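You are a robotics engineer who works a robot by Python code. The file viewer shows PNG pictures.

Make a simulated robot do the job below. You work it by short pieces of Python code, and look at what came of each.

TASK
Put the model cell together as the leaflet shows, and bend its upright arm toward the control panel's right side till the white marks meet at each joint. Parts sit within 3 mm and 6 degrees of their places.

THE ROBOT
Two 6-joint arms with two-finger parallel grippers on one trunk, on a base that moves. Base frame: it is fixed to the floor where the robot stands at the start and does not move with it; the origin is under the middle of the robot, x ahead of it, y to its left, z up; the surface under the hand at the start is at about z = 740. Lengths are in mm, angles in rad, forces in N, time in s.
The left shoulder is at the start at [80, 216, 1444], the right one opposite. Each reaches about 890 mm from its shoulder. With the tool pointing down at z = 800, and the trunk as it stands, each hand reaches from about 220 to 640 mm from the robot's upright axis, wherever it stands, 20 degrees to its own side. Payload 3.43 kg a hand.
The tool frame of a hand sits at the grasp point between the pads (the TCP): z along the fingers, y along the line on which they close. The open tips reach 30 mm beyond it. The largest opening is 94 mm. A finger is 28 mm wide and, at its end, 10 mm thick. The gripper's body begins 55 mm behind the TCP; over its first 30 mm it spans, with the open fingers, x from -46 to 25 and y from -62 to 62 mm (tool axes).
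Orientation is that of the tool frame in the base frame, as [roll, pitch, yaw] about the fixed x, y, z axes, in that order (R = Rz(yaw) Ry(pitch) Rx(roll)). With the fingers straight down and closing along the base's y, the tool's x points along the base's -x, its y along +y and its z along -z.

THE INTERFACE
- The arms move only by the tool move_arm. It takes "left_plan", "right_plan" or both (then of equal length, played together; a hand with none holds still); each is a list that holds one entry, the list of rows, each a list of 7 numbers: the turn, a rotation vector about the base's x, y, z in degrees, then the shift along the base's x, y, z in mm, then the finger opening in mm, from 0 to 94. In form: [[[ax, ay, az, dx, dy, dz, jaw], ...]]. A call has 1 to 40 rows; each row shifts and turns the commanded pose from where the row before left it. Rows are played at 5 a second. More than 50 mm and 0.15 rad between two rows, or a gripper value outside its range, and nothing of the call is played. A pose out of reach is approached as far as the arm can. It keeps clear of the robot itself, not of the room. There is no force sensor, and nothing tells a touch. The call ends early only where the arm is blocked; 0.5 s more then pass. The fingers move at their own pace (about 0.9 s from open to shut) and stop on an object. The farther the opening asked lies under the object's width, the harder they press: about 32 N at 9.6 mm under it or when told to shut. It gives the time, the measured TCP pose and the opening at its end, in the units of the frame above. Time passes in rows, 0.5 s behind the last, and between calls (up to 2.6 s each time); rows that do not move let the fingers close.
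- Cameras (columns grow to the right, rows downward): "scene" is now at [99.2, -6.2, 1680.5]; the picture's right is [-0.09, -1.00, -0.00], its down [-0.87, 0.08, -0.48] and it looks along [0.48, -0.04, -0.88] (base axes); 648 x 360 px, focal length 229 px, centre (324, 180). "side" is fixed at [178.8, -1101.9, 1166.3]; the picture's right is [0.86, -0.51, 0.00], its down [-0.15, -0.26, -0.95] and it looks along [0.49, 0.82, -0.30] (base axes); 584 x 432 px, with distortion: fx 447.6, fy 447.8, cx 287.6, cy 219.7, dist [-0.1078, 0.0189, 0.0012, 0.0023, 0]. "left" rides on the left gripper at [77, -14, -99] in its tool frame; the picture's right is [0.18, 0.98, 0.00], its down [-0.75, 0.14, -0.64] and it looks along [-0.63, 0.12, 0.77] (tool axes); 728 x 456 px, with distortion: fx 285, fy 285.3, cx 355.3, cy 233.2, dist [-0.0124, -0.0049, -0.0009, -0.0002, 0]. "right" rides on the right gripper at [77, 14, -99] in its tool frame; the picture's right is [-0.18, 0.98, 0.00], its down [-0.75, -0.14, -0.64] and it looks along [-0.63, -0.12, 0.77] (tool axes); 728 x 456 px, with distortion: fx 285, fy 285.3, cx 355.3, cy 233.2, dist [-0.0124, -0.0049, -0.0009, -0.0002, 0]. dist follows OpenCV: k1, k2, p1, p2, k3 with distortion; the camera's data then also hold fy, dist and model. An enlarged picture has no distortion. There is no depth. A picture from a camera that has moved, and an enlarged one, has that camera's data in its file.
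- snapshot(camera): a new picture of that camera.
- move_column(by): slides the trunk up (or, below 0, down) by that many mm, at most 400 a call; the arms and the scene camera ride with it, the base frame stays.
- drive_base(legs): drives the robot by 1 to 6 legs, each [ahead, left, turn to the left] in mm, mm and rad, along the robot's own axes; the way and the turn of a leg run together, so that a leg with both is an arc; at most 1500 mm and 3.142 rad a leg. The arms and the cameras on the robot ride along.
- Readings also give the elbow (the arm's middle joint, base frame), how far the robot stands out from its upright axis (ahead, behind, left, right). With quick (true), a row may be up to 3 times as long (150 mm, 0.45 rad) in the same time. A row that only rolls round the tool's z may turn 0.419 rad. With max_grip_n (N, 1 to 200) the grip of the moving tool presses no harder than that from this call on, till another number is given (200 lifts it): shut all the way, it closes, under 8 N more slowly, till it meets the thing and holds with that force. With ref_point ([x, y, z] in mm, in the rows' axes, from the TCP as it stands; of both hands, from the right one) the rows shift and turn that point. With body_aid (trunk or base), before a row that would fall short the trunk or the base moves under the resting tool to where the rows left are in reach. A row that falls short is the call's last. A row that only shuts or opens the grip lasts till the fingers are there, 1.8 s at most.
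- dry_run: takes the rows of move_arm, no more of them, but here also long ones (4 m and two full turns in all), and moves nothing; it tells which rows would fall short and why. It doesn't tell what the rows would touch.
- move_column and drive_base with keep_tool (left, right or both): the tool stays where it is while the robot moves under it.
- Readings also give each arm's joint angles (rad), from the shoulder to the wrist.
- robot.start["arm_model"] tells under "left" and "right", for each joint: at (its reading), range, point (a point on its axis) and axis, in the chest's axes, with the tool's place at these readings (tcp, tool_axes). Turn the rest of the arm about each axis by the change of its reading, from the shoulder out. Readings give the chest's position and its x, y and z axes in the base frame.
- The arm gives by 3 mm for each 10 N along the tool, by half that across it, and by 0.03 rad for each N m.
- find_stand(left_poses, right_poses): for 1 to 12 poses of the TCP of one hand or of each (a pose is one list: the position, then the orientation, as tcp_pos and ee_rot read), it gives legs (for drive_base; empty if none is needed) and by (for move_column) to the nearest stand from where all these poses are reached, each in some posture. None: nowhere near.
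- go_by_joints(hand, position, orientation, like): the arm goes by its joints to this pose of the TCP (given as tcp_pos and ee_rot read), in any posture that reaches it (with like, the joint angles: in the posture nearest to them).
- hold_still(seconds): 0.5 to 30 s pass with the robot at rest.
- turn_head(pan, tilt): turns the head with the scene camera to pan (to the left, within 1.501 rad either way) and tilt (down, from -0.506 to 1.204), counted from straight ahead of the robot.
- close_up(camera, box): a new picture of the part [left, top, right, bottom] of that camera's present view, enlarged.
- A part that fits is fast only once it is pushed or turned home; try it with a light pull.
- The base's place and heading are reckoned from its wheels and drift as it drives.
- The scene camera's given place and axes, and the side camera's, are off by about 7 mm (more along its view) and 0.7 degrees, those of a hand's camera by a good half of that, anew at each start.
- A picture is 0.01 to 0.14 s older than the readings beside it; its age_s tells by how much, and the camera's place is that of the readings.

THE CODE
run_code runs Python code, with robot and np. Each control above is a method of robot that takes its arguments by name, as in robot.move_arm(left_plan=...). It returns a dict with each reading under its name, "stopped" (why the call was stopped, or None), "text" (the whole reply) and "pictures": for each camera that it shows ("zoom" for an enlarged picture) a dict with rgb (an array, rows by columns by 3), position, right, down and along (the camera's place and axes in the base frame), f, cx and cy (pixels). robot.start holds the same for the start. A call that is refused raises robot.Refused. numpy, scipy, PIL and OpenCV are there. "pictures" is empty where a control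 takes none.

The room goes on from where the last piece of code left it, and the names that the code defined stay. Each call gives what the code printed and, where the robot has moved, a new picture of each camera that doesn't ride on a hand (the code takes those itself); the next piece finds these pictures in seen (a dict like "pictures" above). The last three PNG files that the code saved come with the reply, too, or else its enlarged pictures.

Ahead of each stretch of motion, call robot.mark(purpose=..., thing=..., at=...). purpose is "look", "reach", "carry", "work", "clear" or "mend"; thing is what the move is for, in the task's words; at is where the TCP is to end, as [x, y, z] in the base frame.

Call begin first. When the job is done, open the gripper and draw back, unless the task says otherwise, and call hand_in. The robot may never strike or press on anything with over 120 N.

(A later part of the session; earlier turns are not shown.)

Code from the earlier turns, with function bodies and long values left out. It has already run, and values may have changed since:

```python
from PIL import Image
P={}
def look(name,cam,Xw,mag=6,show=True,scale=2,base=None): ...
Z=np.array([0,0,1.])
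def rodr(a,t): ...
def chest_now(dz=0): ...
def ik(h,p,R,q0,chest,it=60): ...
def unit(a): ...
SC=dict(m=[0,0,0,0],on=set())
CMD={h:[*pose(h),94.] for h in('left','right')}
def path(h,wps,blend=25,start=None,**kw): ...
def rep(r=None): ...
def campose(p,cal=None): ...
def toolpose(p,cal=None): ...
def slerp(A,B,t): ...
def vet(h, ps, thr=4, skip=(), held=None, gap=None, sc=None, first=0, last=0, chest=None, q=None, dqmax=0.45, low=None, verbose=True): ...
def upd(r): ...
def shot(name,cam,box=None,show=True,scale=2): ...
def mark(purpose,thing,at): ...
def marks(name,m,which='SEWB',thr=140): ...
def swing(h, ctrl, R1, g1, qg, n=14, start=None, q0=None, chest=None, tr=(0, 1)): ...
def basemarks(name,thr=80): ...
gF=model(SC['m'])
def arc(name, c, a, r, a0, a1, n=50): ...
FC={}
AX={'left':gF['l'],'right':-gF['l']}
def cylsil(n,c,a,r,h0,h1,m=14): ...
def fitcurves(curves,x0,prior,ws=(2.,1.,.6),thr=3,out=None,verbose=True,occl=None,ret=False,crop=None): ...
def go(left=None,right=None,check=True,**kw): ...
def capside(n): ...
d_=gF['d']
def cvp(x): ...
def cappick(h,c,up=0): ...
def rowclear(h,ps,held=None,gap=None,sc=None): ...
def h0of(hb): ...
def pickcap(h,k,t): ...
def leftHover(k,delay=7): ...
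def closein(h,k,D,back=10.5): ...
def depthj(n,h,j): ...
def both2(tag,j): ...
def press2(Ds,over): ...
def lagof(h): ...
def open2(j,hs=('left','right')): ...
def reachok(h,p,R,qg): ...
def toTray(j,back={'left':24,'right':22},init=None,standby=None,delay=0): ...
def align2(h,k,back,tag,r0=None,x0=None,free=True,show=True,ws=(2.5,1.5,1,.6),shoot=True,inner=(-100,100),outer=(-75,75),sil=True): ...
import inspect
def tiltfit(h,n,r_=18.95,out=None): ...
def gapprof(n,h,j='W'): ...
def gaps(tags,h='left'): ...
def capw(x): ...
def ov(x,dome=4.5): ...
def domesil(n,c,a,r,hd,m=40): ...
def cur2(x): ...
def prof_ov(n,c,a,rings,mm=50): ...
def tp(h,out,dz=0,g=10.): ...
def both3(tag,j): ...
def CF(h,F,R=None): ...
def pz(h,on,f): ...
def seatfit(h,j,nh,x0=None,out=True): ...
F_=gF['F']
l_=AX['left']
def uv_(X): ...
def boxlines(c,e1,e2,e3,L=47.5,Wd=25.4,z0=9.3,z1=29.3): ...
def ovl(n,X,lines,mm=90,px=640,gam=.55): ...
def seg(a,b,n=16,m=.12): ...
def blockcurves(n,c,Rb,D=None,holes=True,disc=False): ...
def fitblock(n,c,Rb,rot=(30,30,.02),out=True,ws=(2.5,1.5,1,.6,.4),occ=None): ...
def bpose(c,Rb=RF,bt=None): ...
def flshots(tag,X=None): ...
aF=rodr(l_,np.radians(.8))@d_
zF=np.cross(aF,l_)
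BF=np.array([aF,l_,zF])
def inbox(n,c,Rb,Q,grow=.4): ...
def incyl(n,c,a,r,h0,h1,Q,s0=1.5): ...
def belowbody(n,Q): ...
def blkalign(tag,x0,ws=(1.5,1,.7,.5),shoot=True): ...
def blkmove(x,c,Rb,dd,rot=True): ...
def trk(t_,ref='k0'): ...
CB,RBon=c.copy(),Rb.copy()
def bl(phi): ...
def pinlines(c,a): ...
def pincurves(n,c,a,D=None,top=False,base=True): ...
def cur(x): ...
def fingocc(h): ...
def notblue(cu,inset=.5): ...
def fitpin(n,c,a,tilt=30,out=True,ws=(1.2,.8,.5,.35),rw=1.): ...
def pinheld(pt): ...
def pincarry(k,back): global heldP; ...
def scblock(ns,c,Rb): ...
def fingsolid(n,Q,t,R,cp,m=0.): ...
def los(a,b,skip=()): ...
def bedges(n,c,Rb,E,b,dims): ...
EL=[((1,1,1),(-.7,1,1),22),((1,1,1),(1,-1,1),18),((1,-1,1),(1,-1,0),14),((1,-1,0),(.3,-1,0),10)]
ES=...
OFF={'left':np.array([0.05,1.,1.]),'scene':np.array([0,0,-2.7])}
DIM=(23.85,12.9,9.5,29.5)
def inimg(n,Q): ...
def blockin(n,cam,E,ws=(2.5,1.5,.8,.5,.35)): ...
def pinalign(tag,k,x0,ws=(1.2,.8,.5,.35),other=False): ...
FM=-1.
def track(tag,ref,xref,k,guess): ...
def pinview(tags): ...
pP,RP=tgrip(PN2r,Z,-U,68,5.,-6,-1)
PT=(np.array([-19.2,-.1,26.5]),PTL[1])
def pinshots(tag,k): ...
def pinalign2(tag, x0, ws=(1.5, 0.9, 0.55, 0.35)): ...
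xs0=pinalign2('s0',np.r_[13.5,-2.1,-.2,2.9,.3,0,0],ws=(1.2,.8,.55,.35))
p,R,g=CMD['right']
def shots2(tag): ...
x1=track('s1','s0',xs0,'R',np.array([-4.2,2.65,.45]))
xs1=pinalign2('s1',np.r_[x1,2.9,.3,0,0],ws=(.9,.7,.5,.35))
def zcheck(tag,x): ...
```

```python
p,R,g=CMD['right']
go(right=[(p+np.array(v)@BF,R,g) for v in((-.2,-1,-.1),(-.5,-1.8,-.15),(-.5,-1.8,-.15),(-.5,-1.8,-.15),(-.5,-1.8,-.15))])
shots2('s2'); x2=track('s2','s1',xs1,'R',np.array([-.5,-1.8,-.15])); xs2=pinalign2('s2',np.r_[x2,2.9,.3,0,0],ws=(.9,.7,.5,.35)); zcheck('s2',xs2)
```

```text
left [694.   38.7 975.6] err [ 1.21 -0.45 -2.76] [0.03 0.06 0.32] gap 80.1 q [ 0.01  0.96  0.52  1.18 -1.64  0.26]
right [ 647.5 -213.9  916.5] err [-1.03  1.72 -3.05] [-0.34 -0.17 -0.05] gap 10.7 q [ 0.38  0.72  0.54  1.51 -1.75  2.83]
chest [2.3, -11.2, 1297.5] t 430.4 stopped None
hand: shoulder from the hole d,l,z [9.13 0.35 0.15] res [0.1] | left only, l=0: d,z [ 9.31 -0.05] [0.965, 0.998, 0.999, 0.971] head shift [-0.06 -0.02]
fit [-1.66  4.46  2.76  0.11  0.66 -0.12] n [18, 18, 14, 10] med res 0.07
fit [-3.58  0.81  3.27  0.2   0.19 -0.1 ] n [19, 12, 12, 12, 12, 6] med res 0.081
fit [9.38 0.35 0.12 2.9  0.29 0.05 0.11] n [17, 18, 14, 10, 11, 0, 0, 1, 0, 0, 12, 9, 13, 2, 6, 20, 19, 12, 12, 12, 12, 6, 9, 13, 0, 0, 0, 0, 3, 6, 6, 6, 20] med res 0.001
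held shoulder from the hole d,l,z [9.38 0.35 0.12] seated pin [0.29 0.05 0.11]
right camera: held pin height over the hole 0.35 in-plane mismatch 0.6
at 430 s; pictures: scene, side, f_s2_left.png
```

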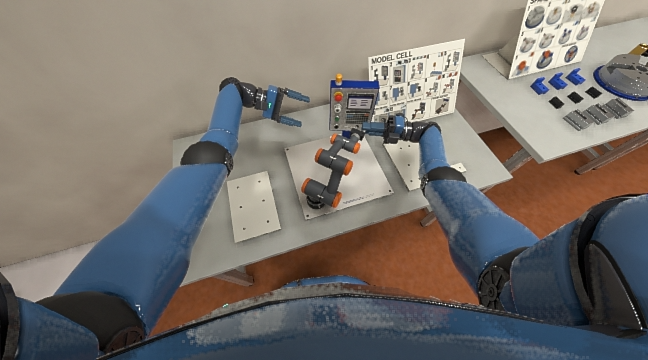

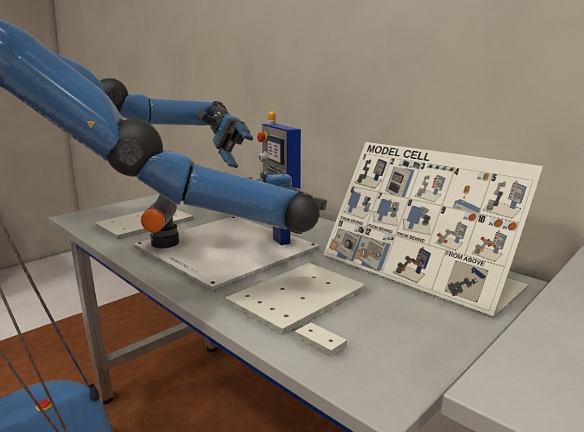

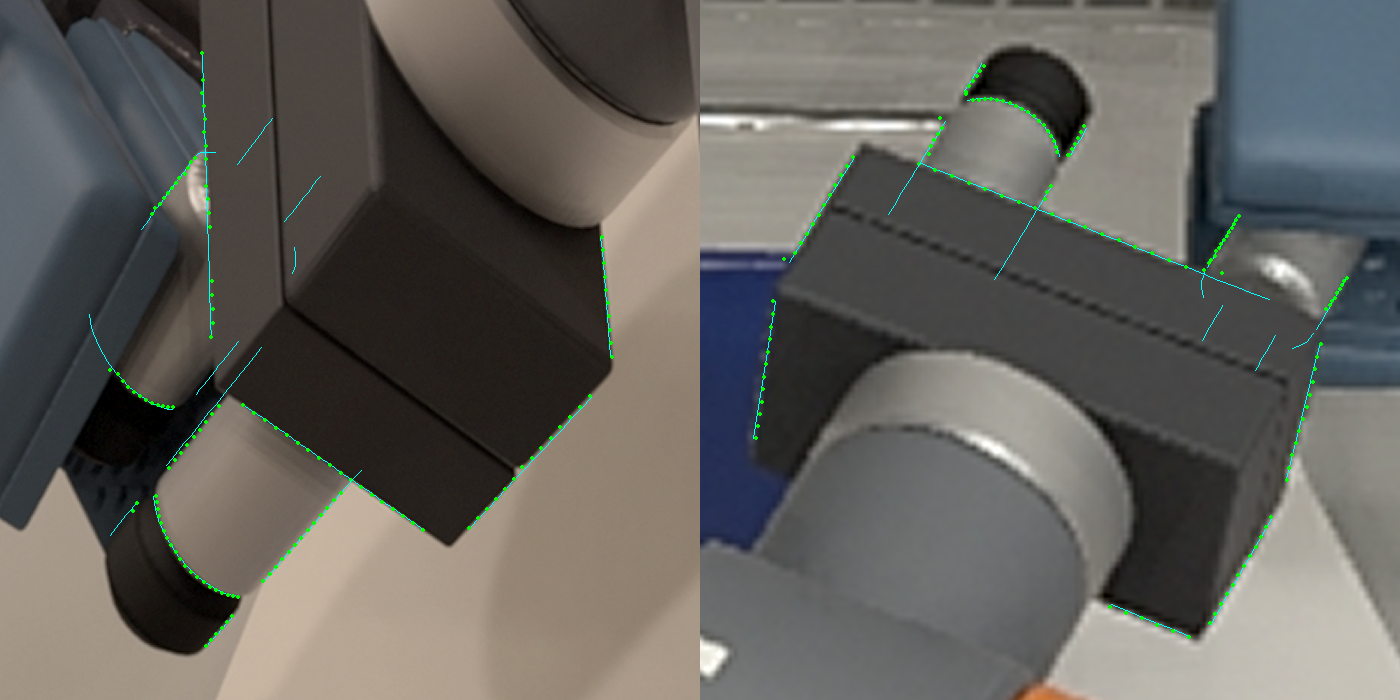

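```python
p,R,g=CMD['right']; pq=p-.3*zF-.3*l_
go(right=[(pq-x*aF,R,g) for x in(.9,2.,3.2,4.3,4.3,4.3,4.3)])
shots2('s3'); x3=track('s3','s2',xs2,'R',np.array([-4.3,-.3,-.3])); zcheck('s3',x3); pinview(['s2','s3'])
```

```text
left [694.1  38.8 975.5] err [ 1.31 -0.35 -2.86] [0.03 0.06 0.32] gap 80.1 q [ 0.01  0.96  0.51  1.18 -1.64  0.26]
right [ 643.1 -211.8  916.6] err [-1.6   1.83 -2.71] [-0.11 -0.15 -0.05] gap 10.7 q [ 0.38  0.69  0.6   1.52 -1.75  2.86]
chest [2.4, -11.1, 1297.6] t 431.9 stopped None
hand: shoulder from the hole d,l,z [ 5.29 -0.01 -0.32] res [0.36] | left only, l=0: d,z [ 5.42 -0.18] [0.97, 0.993, 0.999, 0.953] head shift [0.32 0.06]
right camera: held pin height over the hole 0.04 in-plane mismatch 0.83
at 432 s; pictures: scene, side, a.png
```

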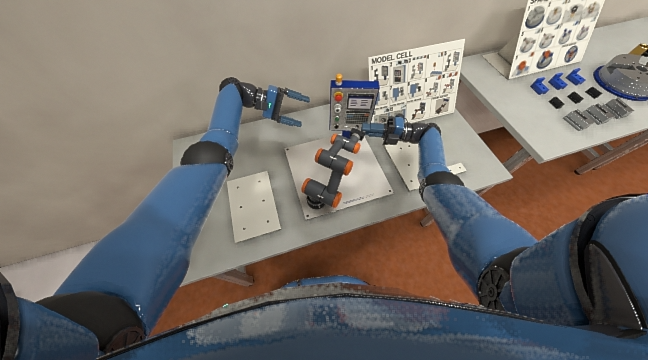

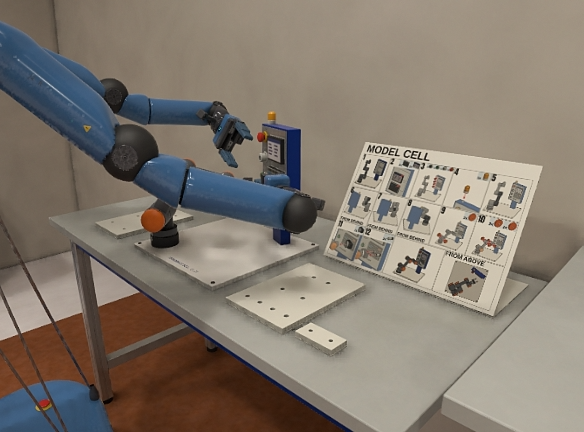

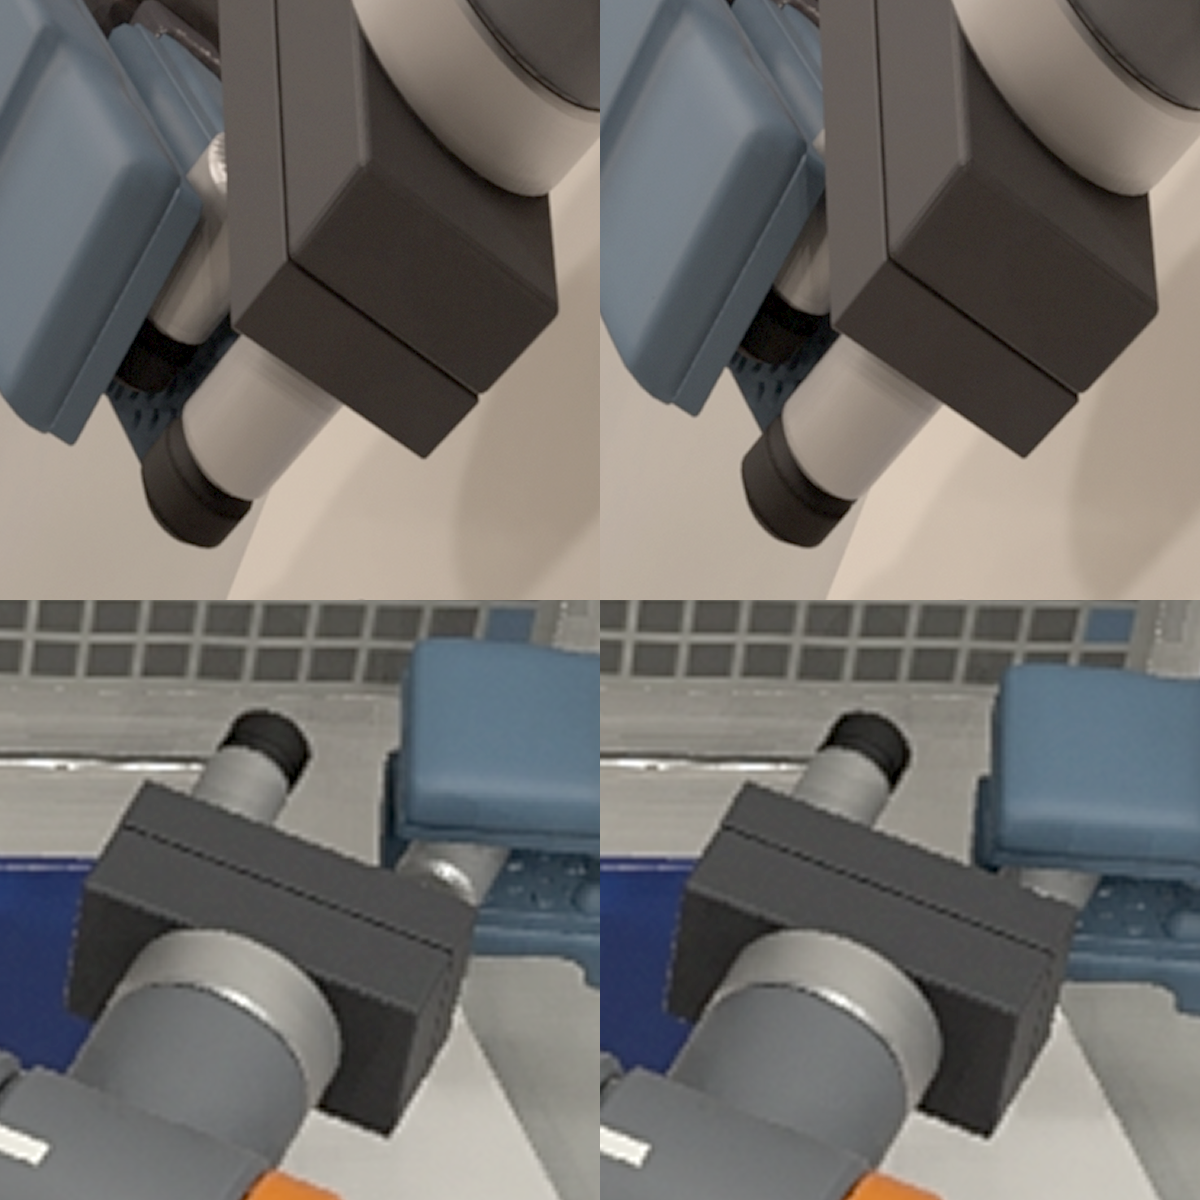

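```python
p,R,g=CMD['right']; pq=p.copy(); pb=pq-5.0*aF
go(right=[(pq-x*aF,R,g) for x in(1.5,3,4.2,5.)]+[(pb+CF('right',-f*aF),R,g) for f in(4,7.5,10.5,10.5,10.5,10.5)])
shots2('s4'); x4=track('s4','s3',x3,'R',np.array([-5,0,0])); zcheck('s4',x4); pinview(['s3','s4'])
```

```text
left [693.7  39.7 975.4] err [ 0.91  0.55 -2.96] [0.03 0.06 0.32] gap 80.1 q [ 0.01  0.96  0.51  1.18 -1.64  0.26]
right [ 637.8 -209.4  915.6] err [-1.39  0.21 -3.8 ] [-0.12 -0.2  -0.22] gap 10.7 q [ 0.38  0.65  0.66  1.53 -1.75  2.89]
chest [4.3, -9.1, 1297.5] t 434.0 stopped None
hand: shoulder from the hole d,l,z [ 1.53  0.65 -0.66] res [0.91] | left only, l=0: d,z [ 2.29 -0.64] [0.95, 0.975, 0.997, 0.933] head shift [0.2  0.08]
right camera: held pin height over the hole -0.04 in-plane mismatch 1.63
at 434 s; pictures: scene, side, a.png
```

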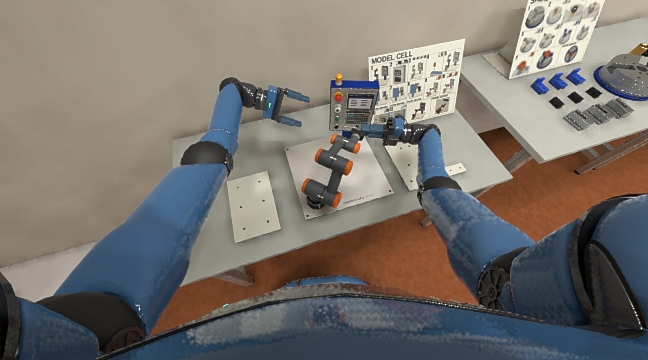

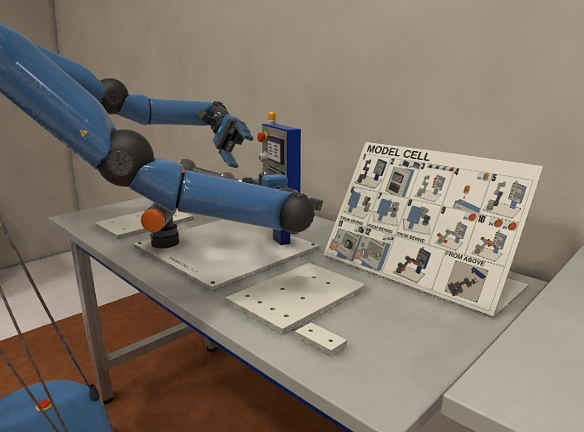

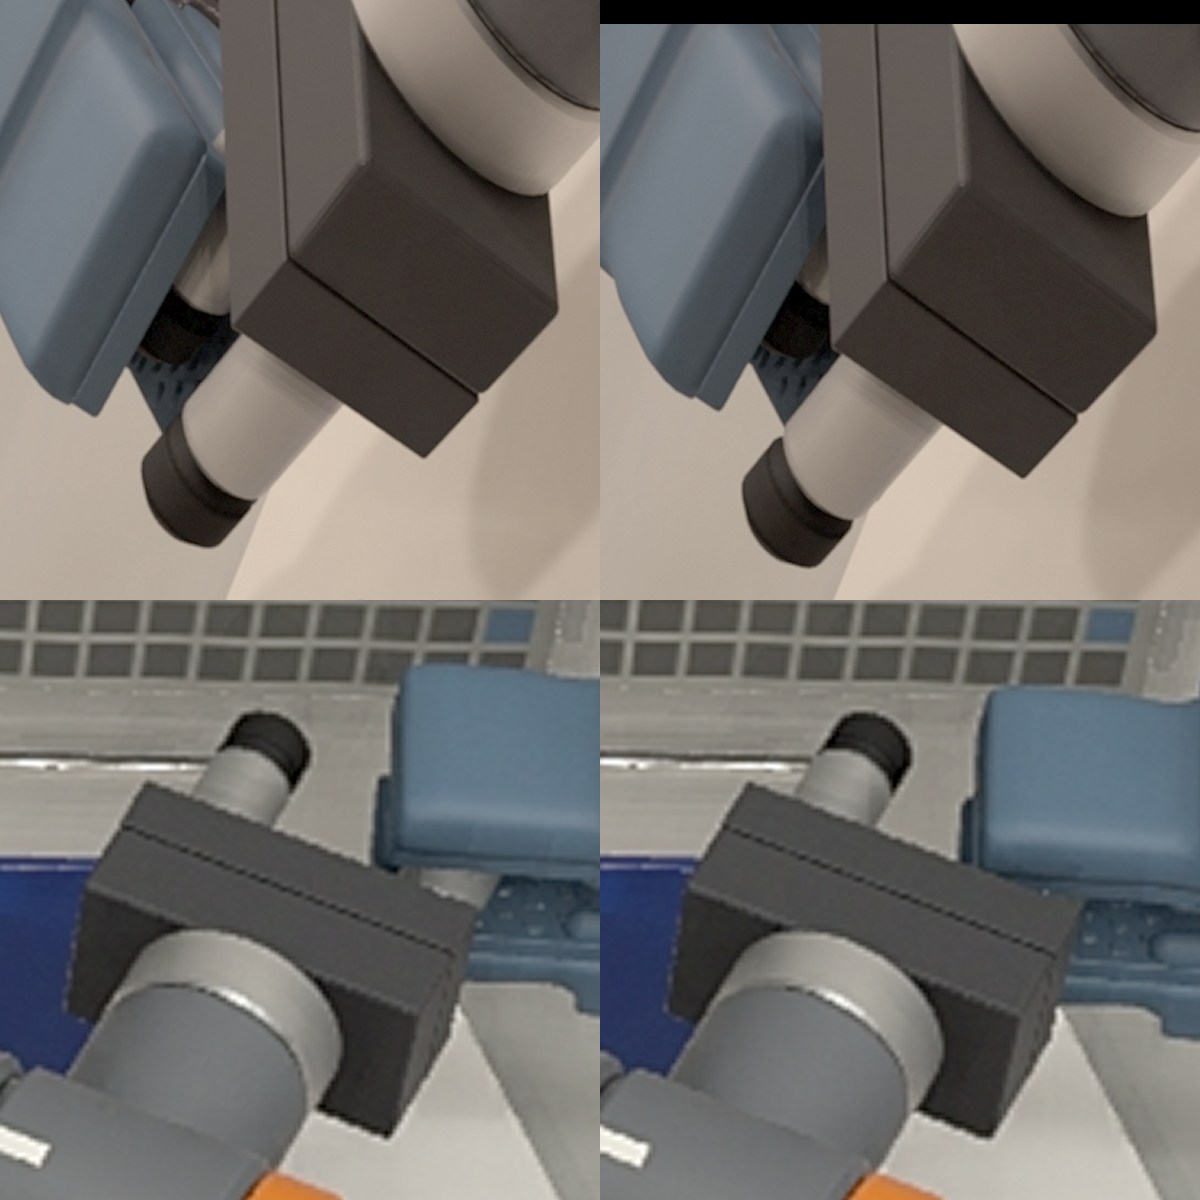

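```python
for dd in(0.2,1.,1.8): print(dd,end=' '); zcheck('s4',np.array([dd,0,0]))
for dd in(5.,5.4): print(dd,end=' '); zcheck('s3',np.array([dd,0,0]))
def ringd(tag,d0,sg=-15):
    n=tag+'_left'; cb,Rb=blockin(n,'left',EL); a=Rb[:,2]; t,R=toolpose(P[tag+'_right'])
    def cur(x):
        cs=cb+Rb@np.array([sg,x[1],29.5+x[0]]); return [(n,arc(n,cs+16.55*a,a,6.,-70,70,40),cs,'any',1),(n,arc(n,cs+25*a,a,6.,-80,80,40),cs,'any',1e-3)]
    x=fitcurves(cur,[d0,0],lambda x:[x[1]*2],ws=(1.5,1,.5),thr=3,occl=lambda cu:inbox(n,cb,Rb,cu[1],.8)&notblue(cu,.3)&notblue(cu,.8),out=[n]); return x
OFF['left']=OFF['left']+np.array([0,1.5,0]); ringd('s4',.5)
```

```text
0.2 right camera: held pin height over the hole 0.02 in-plane mismatch 0.22
1.0 right camera: held pin height over the hole -0.05 in-plane mismatch 0.81
1.8 right camera: held pin height over the hole -0.12 in-plane mismatch 1.39
5.0 right camera: held pin height over the hole 0.07 in-plane mismatch 0.64
5.4 right camera: held pin height over the hole 0.03 in-plane mismatch 0.92
fit [-0.19  4.56  1.76  0.15  0.66 -0.3 ] n [21, 18, 13, 10] med res 0.065
fit [1.14 0.  ] n [6, 7] med res 0.0
at 434 s; pictures: f_s4_left.png
```

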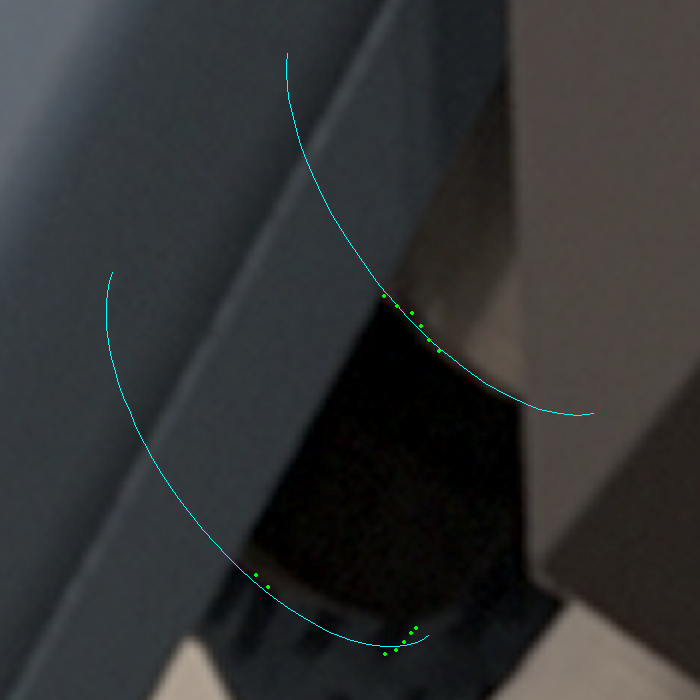

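```python
def ringd(tag,d0,sg=-15,l0=0,out=False):
    n=tag+'_left'; cb,Rb=blockin(n,'left',EL); a=Rb[:,2]
    x=fitcurves(lambda x:[(n,arc(n,cb+Rb@np.array([sg+l0,0,29.5+x[0]])+16.55*a,a,6.,-70,70,80),cb+Rb@np.array([sg,0,30]),'any',1)],[d0],lambda x:[0.],ws=(1,.6,.4),thr=3,occl=lambda cu:inbox(n,cb,Rb,cu[1],.3)&notblue(cu,.3)&notblue(cu,.8),verbose=False,out=[n] if out else None); return x[0].round(2)
import io,contextlib
def quiet(f,*a,**k):
    with contextlib.redirect_stdout(io.StringIO()): return f(*a,**k)
for tg_,d0,sg,l0 in(('s1',9.8,-15,2.),('s2',9.4,-15,.3),('s3',5.3,-15,0),('s4',1,-15,0),('s4',.3,15,0),('s3',.3,15,0),('q5',0,15,0),('q6',.3,15,0),('q4',4.5,15,.2)): print(tg_,sg,quiet(ringd,tg_,d0,sg,l0))
Image.fromarray(np.hstack([ovl('s4_pin',toolpose(P['s4_pin'])[0]+toolpose(P['s4_pin'])[1]@(PT[0]+22*PT[1])+6*l_,[],mm=44,gam=.5),ovl('s2_pin',toolpose(P['s2_pin'])[0]+toolpose(P['s2_pin'])[1]@(PT[0]+22*PT[1])+6*l_,[],mm=44,gam=.5),ovl('s4_scene',CB+30*aF-12*l_,[],mm=45,gam=.7)])).save('a.png')
```

```text
s1 -15 9.86
s2 -15 9.4
s3 -15 5.13
s4 -15 1.08
s4 15 0.37
s3 15 0.37
q5 15 0.62
q6 15 0.46
q4 15 4.64
at 434 s; pictures: a.png
```

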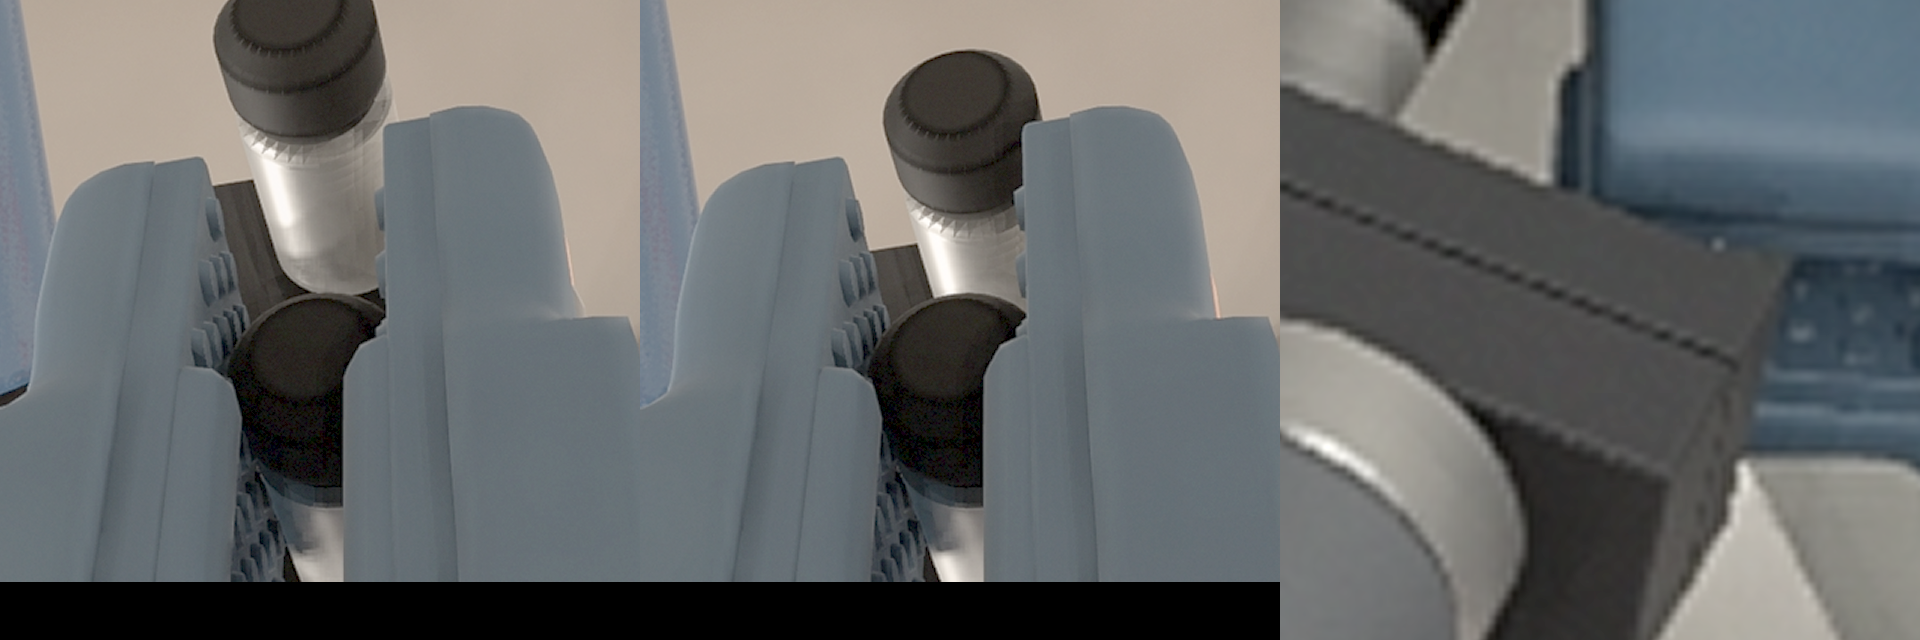

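```python
go(right=[(pb+CF('right',-f*aF),R,g) for f in(14,14.5,14.5,10,6,3,1.5,1.5)]+[(pb+CF('right',-1.5*aF),R,18.)]*2)
mark('clear','pin',pb-60*l_)
upd(robot.hold_still(seconds=.5)); rep()
shots2('s5'); pinview(['s4','s5']); print(quiet(ringd,'s5',.7,-15,0),quiet(ringd,'s5',.4,15,0))
t,R_=toolpose(P['s5_pin']); Image.fromarray(ovl('s5_pin',t+R_@(PT[0]+22*PT[1])+8*l_,[],mm=50,gam=.5)).save('b.png')
```

```text
left [693.3  39.6 975.7] err [ 0.51  0.45 -2.66] [0.03 0.06 0.32] gap 80.1 q [ 0.01  0.96  0.51  1.18 -1.64  0.26]
right [ 638.8 -209.   917. ] err [-1.46  1.81 -2.38] [-0.16 -0.08 -0.05] gap 17.7 q [ 0.38  0.65  0.67  1.53 -1.75  2.89]
chest [3.7, -9.4, 1297.3] t 436.5 stopped None
left [693.2  39.7 975.8] err [ 0.41  0.55 -2.56] [0.03 0.06 0.32] gap 80.1 q [ 0.01  0.96  0.52  1.18 -1.64  0.26]
right [ 638.8 -209.   917.2] err [-1.46  1.81 -2.18] [-0.16 -0.08 -0.05] gap 17.7 q [ 0.38  0.65  0.66  1.52 -1.75  2.89]
chest [3.6, -9.4, 1297.3] t 437.0 stopped None
0.84 0.35
at 437 s; pictures: scene, side, a.png, b.png
```

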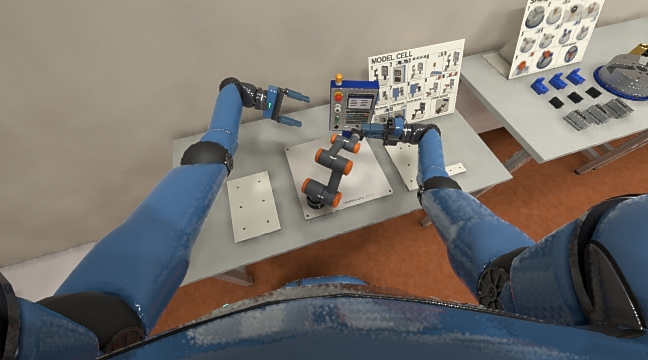

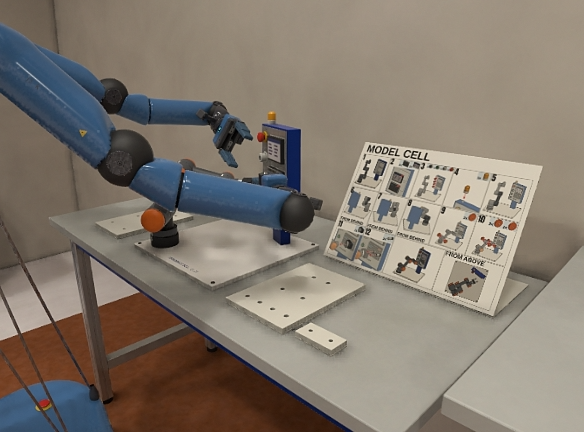

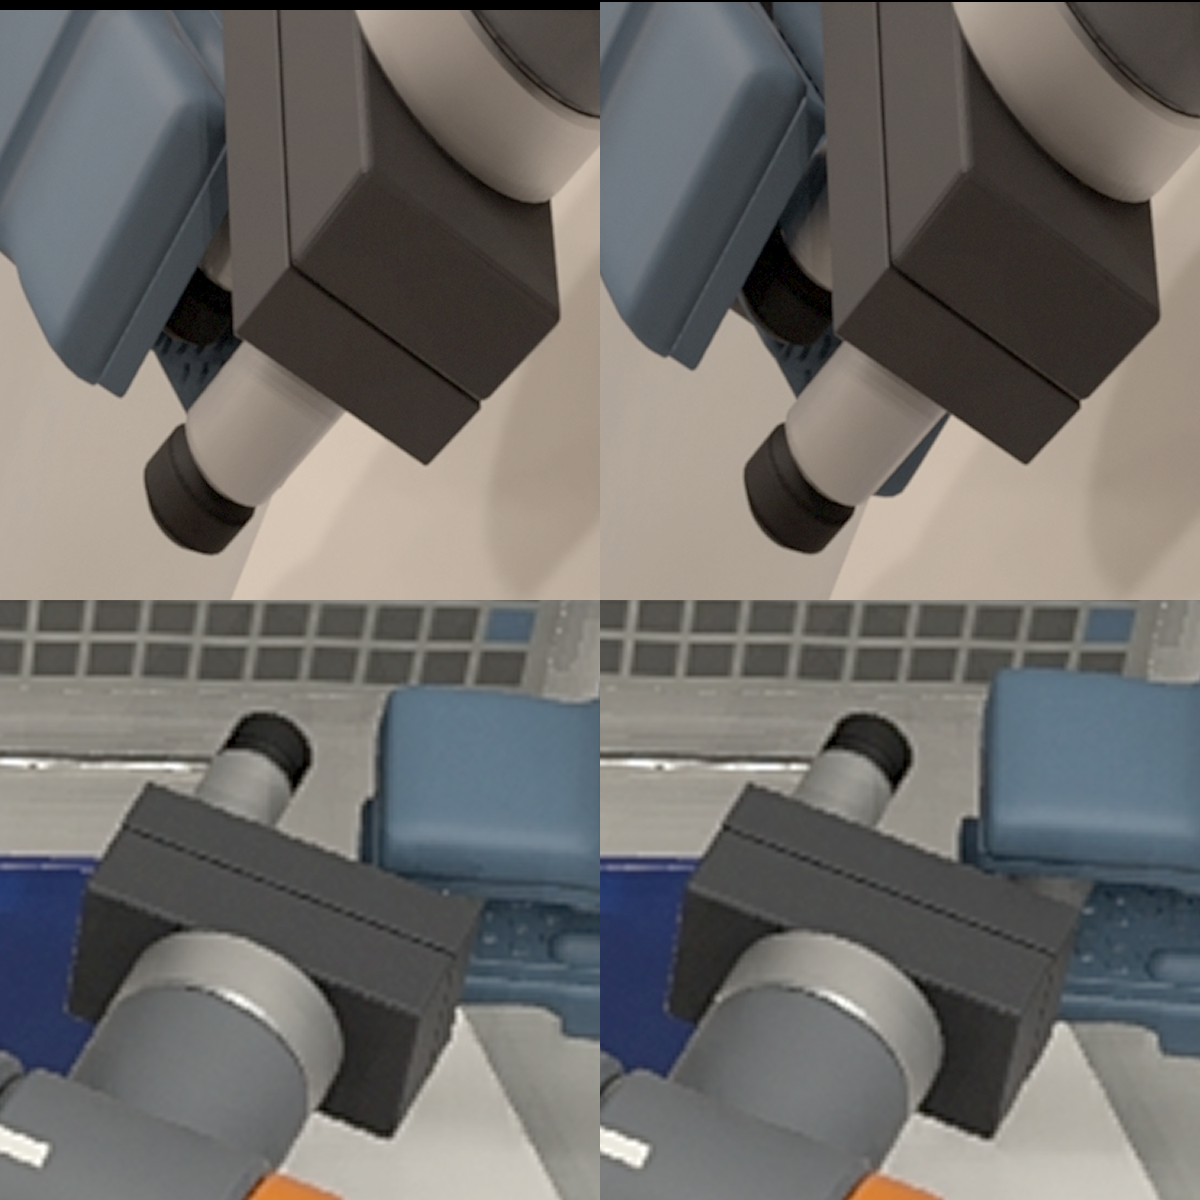

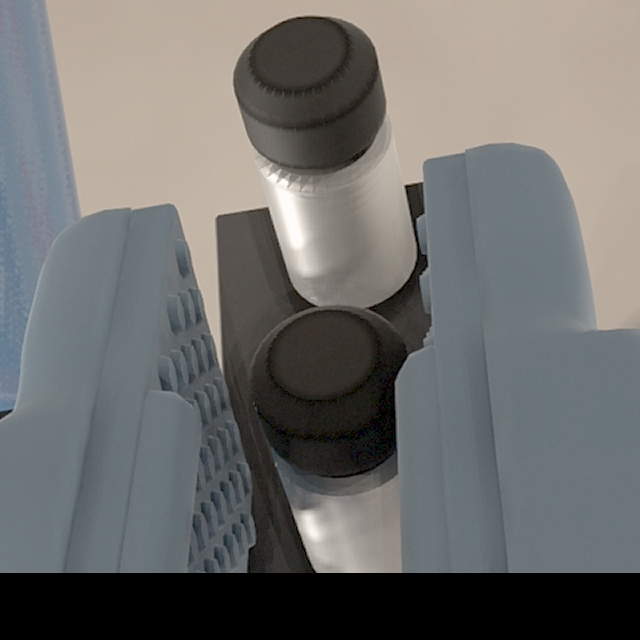

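```python
p0,R0,g0=CMD['right']; ex=-.98*l_+.2*d_; s0=(p0+42*ex,R0,18.)
Re=slerp(R0,RP,.55); pe=np.array([540,-470,865.]); qg,e=ik('right',pe,Re,[.8,.3,1.3,1.35,-1.55,2.3],chest_now()); print(qg.round(2),e)
w=swing('right',[s0[0]+60*ex-10*d_,pe+np.array([15,60,15]),pe],Re,80,qg,start=s0,tr=(.05,1))
psR=path('right',[(p0+12*ex,R0,18.),s0]+w,v=40,acc=9,blend=20); psR=[(p,R,18. if i<3 else 80.) for i,(p,R,g) in enumerate(psR)]; vet('right',psR,thr=6,first=3,low=1.); rowclear('right',psR)
pl,Rl,gl=CMD['left']; psL=path('left',[(pl-60*d_+35*l_+40*Z,Rl,80.)],v=12,acc=5); vet('left',psL,thr=30)
mark('clear','pin',pe); go(left=psL,right=psR+[psR[-1]]*2)
look('z_side','side',F_+20*d_,6,False); look('z_scene','scene',F_+20*d_,6,False); look('z_left','left',F_+25*d_,6,False)
Image.fromarray(np.hstack([ovl('z_side',F_+20*d_,[],mm=110),ovl('z_scene',F_+20*d_,[],mm=120),ovl('z_left',F_+30*d_,[],mm=100)])).save('a.png')
```

```text
[ 0.89  0.45  1.12  1.12 -1.72  2.3 ] 0.00016838964495491382
right 13 rows; ik err 0.0 margin 0.12 min|j6| 1.72 max dq 0.12 q end [ 0.89  0.45  1.12  1.12 -1.72  2.3 ] [(7.9, 0, ('fing', 'block')), (31.9, 0, ('fing', 'mpeg')), (33.5, 0, ('fing', 'keypad')), (38.3, 0, ('fing', 'mfl'))]
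right 8f:block 15f:block 37f:block 62f:block 83f:block 96f:btray 88f:btray 79f:btray 71f:btray 65f:btray 62f:btray 60f:btray 59f:btray
left 9 rows; ik err 0.0 margin 0.17 min|j6| 1.66 max dq 0.07 q end [ 0.11  0.8   0.97  1.22 -1.84  0.5 ] [(70.8, 0, ('fing', 'panel')), (81.3, 0, ('fing', 'bred')), (92.9, 0, ('fing', 'bsil')), (95.1, 0, ('fing', 'beacon'))]
left [ 661.3   99.9 1015.1] err [ 1.39 -0.44 -3.26] [0.03 0.06 0.32] gap 80.1 q [ 0.11  0.8   0.96  1.22 -1.84  0.49]
right [ 538.  -468.8  862.8] err [-2.   1.2 -2.2] [0.01 0.1  0.02] gap 79.9 q [ 0.89  0.44  1.14  1.12 -1.72  2.3 ]
chest [3.6, -9.3, 1297.3] t 440.1 stopped None
at 440 s; pictures: scene, side, a.png
```

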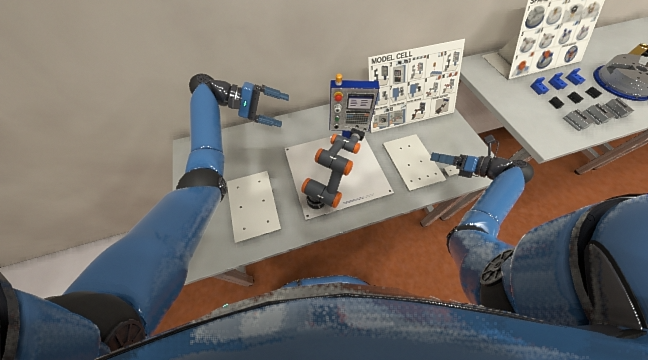

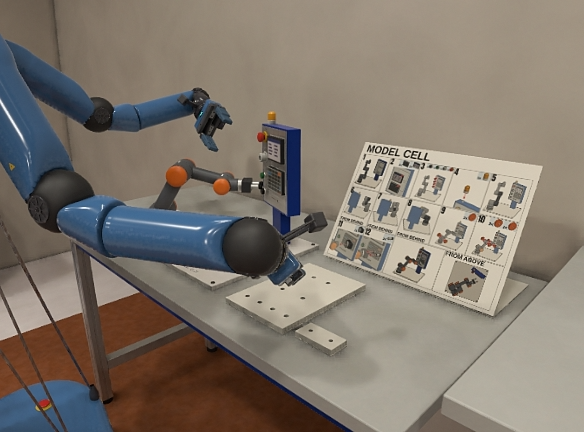

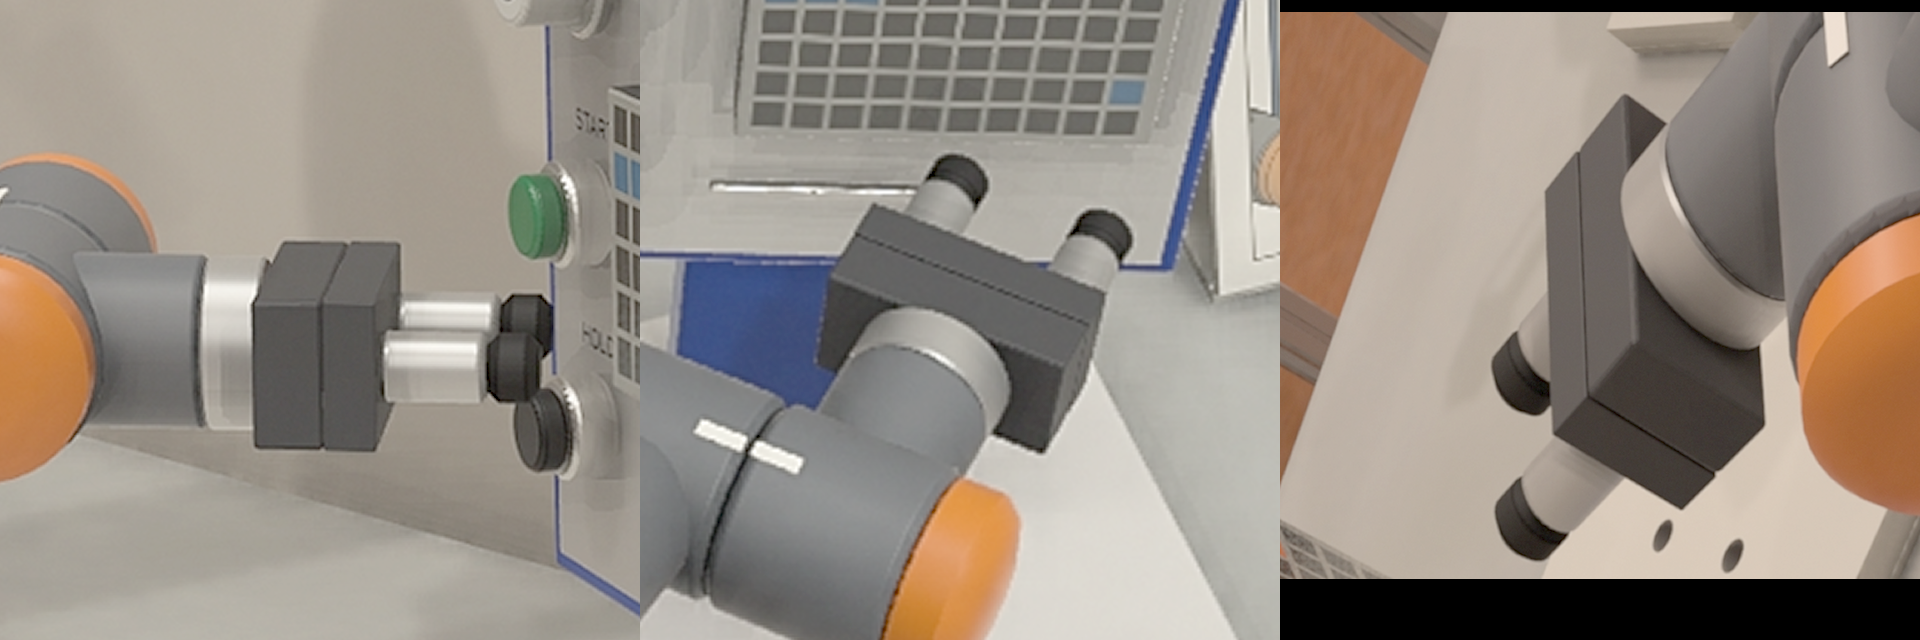

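```python
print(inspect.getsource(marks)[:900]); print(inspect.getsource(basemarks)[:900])
g_=gF
for nm,X in(('zS',g_['S']),('zE',g_['E']),('zW',g_['W'])): look(nm,'scene',X,6,False)
look('zB','scene',g_['S']-60*Z,6,False); shot('zP','scene',[305,68,420,138],False); shot('zPs','side',[215,105,365,225],False)
for j,nm in(('S','zS'),('E','zE'),('W','zW')):
    for h in('left','right'): look('z'+j+h,'scene',FC[j,h]-15*AX[h],6,False)
    print(j,{h:depthj('z'+j+h,h,j) for h in('left','right')})
top=np.hstack([ovl('zS',g_['S'],[],mm=190,gam=.8),ovl('zE',g_['E']-15*l_,[],mm=150,gam=.8),ovl('zW',g_['W']-18*l_,[],mm=130,gam=.8)])
a=np.array(Image.fromarray(P['zP']['rgb']).resize((1120,640),Image.BICUBIC)); b=np.array(Image.fromarray(P['zPs']['rgb']).resize((800,640),Image.BICUBIC))
Image.fromarray(np.vstack([top,np.hstack([a,b])])).save('a.png')
shot('zRfull','right',None,False); shot('zLfull','left',None,False); Image.fromarray(np.hstack([P['zLfull']['rgb'],P['zRfull']['rgb']])).save('b.png')
```

```text
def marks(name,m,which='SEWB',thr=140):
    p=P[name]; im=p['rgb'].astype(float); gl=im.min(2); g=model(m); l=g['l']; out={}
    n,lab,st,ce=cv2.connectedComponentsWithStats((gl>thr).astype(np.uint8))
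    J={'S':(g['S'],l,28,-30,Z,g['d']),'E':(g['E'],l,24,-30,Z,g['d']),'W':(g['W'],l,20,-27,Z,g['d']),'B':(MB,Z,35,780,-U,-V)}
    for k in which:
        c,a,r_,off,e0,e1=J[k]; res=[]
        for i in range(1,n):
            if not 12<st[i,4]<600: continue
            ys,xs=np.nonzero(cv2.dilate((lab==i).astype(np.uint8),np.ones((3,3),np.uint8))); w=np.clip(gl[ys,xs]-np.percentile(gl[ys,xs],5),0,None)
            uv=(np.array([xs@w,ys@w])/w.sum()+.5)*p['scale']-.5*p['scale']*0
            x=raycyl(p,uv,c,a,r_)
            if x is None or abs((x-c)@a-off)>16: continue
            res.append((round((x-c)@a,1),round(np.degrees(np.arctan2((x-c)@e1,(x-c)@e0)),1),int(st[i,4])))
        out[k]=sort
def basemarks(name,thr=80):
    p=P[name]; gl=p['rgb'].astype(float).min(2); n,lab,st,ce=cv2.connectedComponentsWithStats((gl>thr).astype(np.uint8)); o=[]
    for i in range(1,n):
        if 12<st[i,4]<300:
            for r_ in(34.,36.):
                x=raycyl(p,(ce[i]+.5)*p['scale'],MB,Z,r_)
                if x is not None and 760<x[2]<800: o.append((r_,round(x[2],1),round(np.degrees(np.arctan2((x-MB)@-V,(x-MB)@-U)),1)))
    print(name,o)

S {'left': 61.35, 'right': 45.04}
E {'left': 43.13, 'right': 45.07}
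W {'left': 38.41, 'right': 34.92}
at 440 s; pictures: a.png, b.png
```

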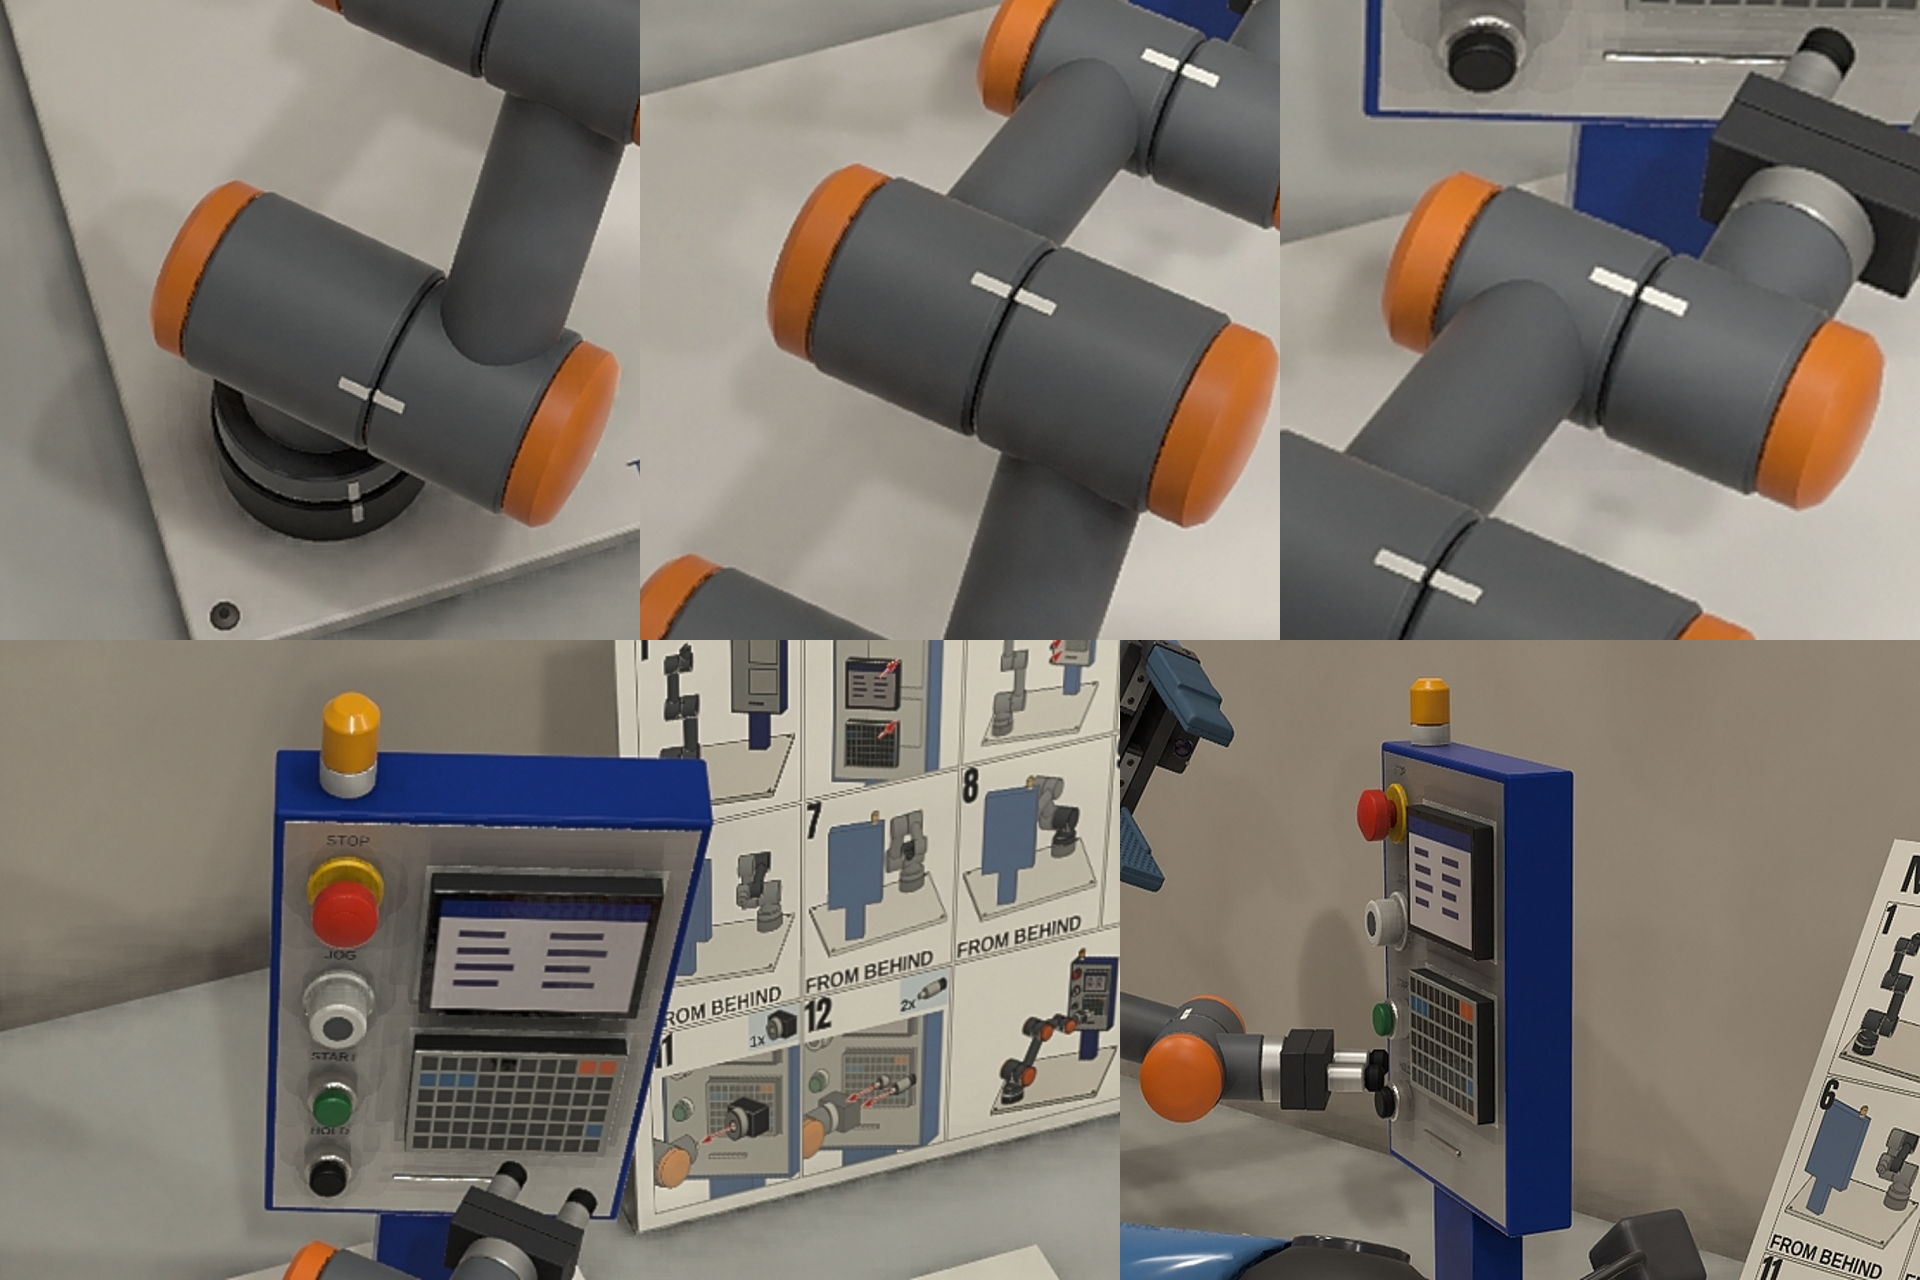

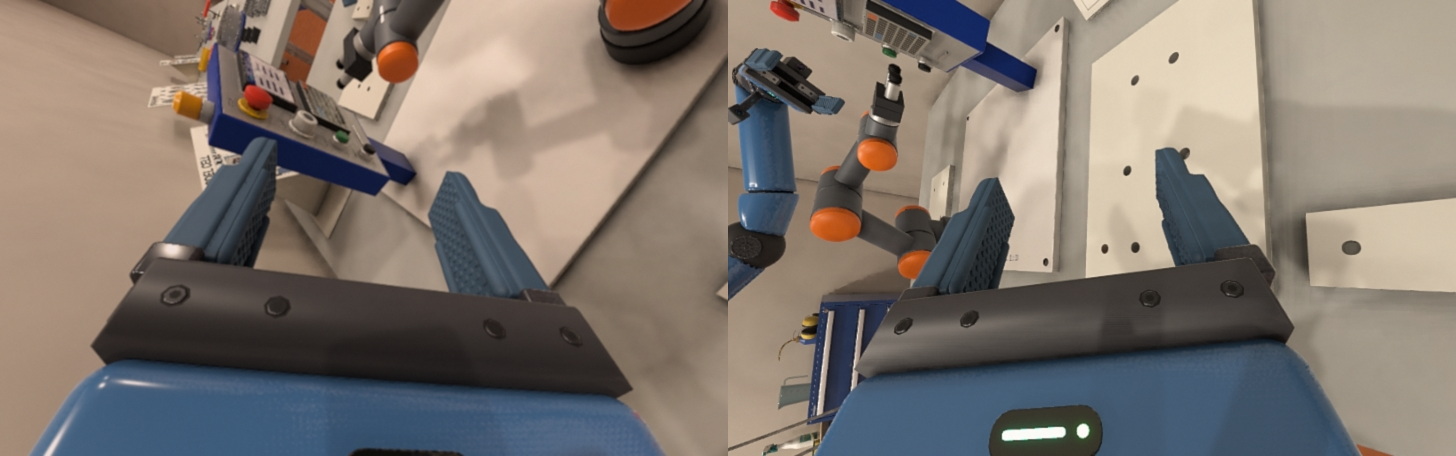

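```python
for n,k in(('zS','S'),('zE','E'),('zW','W')):
    try: print(k,marks(n,SC['m'],k))
    except Exception as e: print(k,e)
basemarks('zB')
look('z_right','right',F_+30*d_,6,False)
ns='z_side'; o0=np.array([0,0,0.])
def cur(x):
    o=[]
    for s,y in((15,x[:2]),(-15,x[2:4])):
        a=rodr(l_,np.radians(y[1]))@aF; c=CB+s*l_+30*aF+y[0]*zF; sil=cylsil(ns,c,a,6,3,15,12); up=int(sil[1][0][2]>sil[0][0][2])
        o+=[(ns,sil[up],c+9*a,'any',1),(ns,cylsil(ns,c,a,6,20.5,24,5)[up],c+22*a,'any',1)]
        if s<0: o+=[(ns,sil[1-up],c+9*a,'any',1),(ns,cylsil(ns,c,a,6,20.5,22,3)[1-up],c+22*a,'any',1)]
    return o
fitcurves(cur,[0,0,0,0],lambda x:[0.],ws=(1.2,.8,.5),thr=2)
Image.fromarray(np.hstack([ovl('z_right',F_+28*d_-10*l_,[],mm=85,px=800,gam=.6),ovl('z_side',F_+30*d_,[],mm=70,px=800,gam=.7)])).save('a.png')
```

```text
zS {'S': []}
S {'S': []}
zE {'E': [(np.float64(-23.9), np.float64(-6.4), 96), (np.float64(-35.0), np.float64(-5.5), 97)]}
E {'E': [(np.float64(-23.9), np.float64(-6.4), 96), (np.float64(-35.0), np.float64(-5.5), 97)]}
zW {'W': [(np.float64(-21.6), np.float64(-13.4), 81), (np.float64(-32.6), np.float64(-12.9), 80)]}
W {'W': [(np.float64(-21.6), np.float64(-13.4), 81), (np.float64(-32.6), np.float64(-12.9), 80)]}
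zB [(34.0, np.float64(786.9), np.float64(-2.0)), (36.0, np.float64(791.8), np.float64(-2.7)), (34.0, np.float64(768.5), np.float64(-0.4)), (36.0, np.float64(773.5), np.float64(-1.2))]
fit [-0.75  0.79  0.34  3.32] n [9, 5, 12, 5, 10, 3] med res 0.128
at 440 s; pictures: a.png
```

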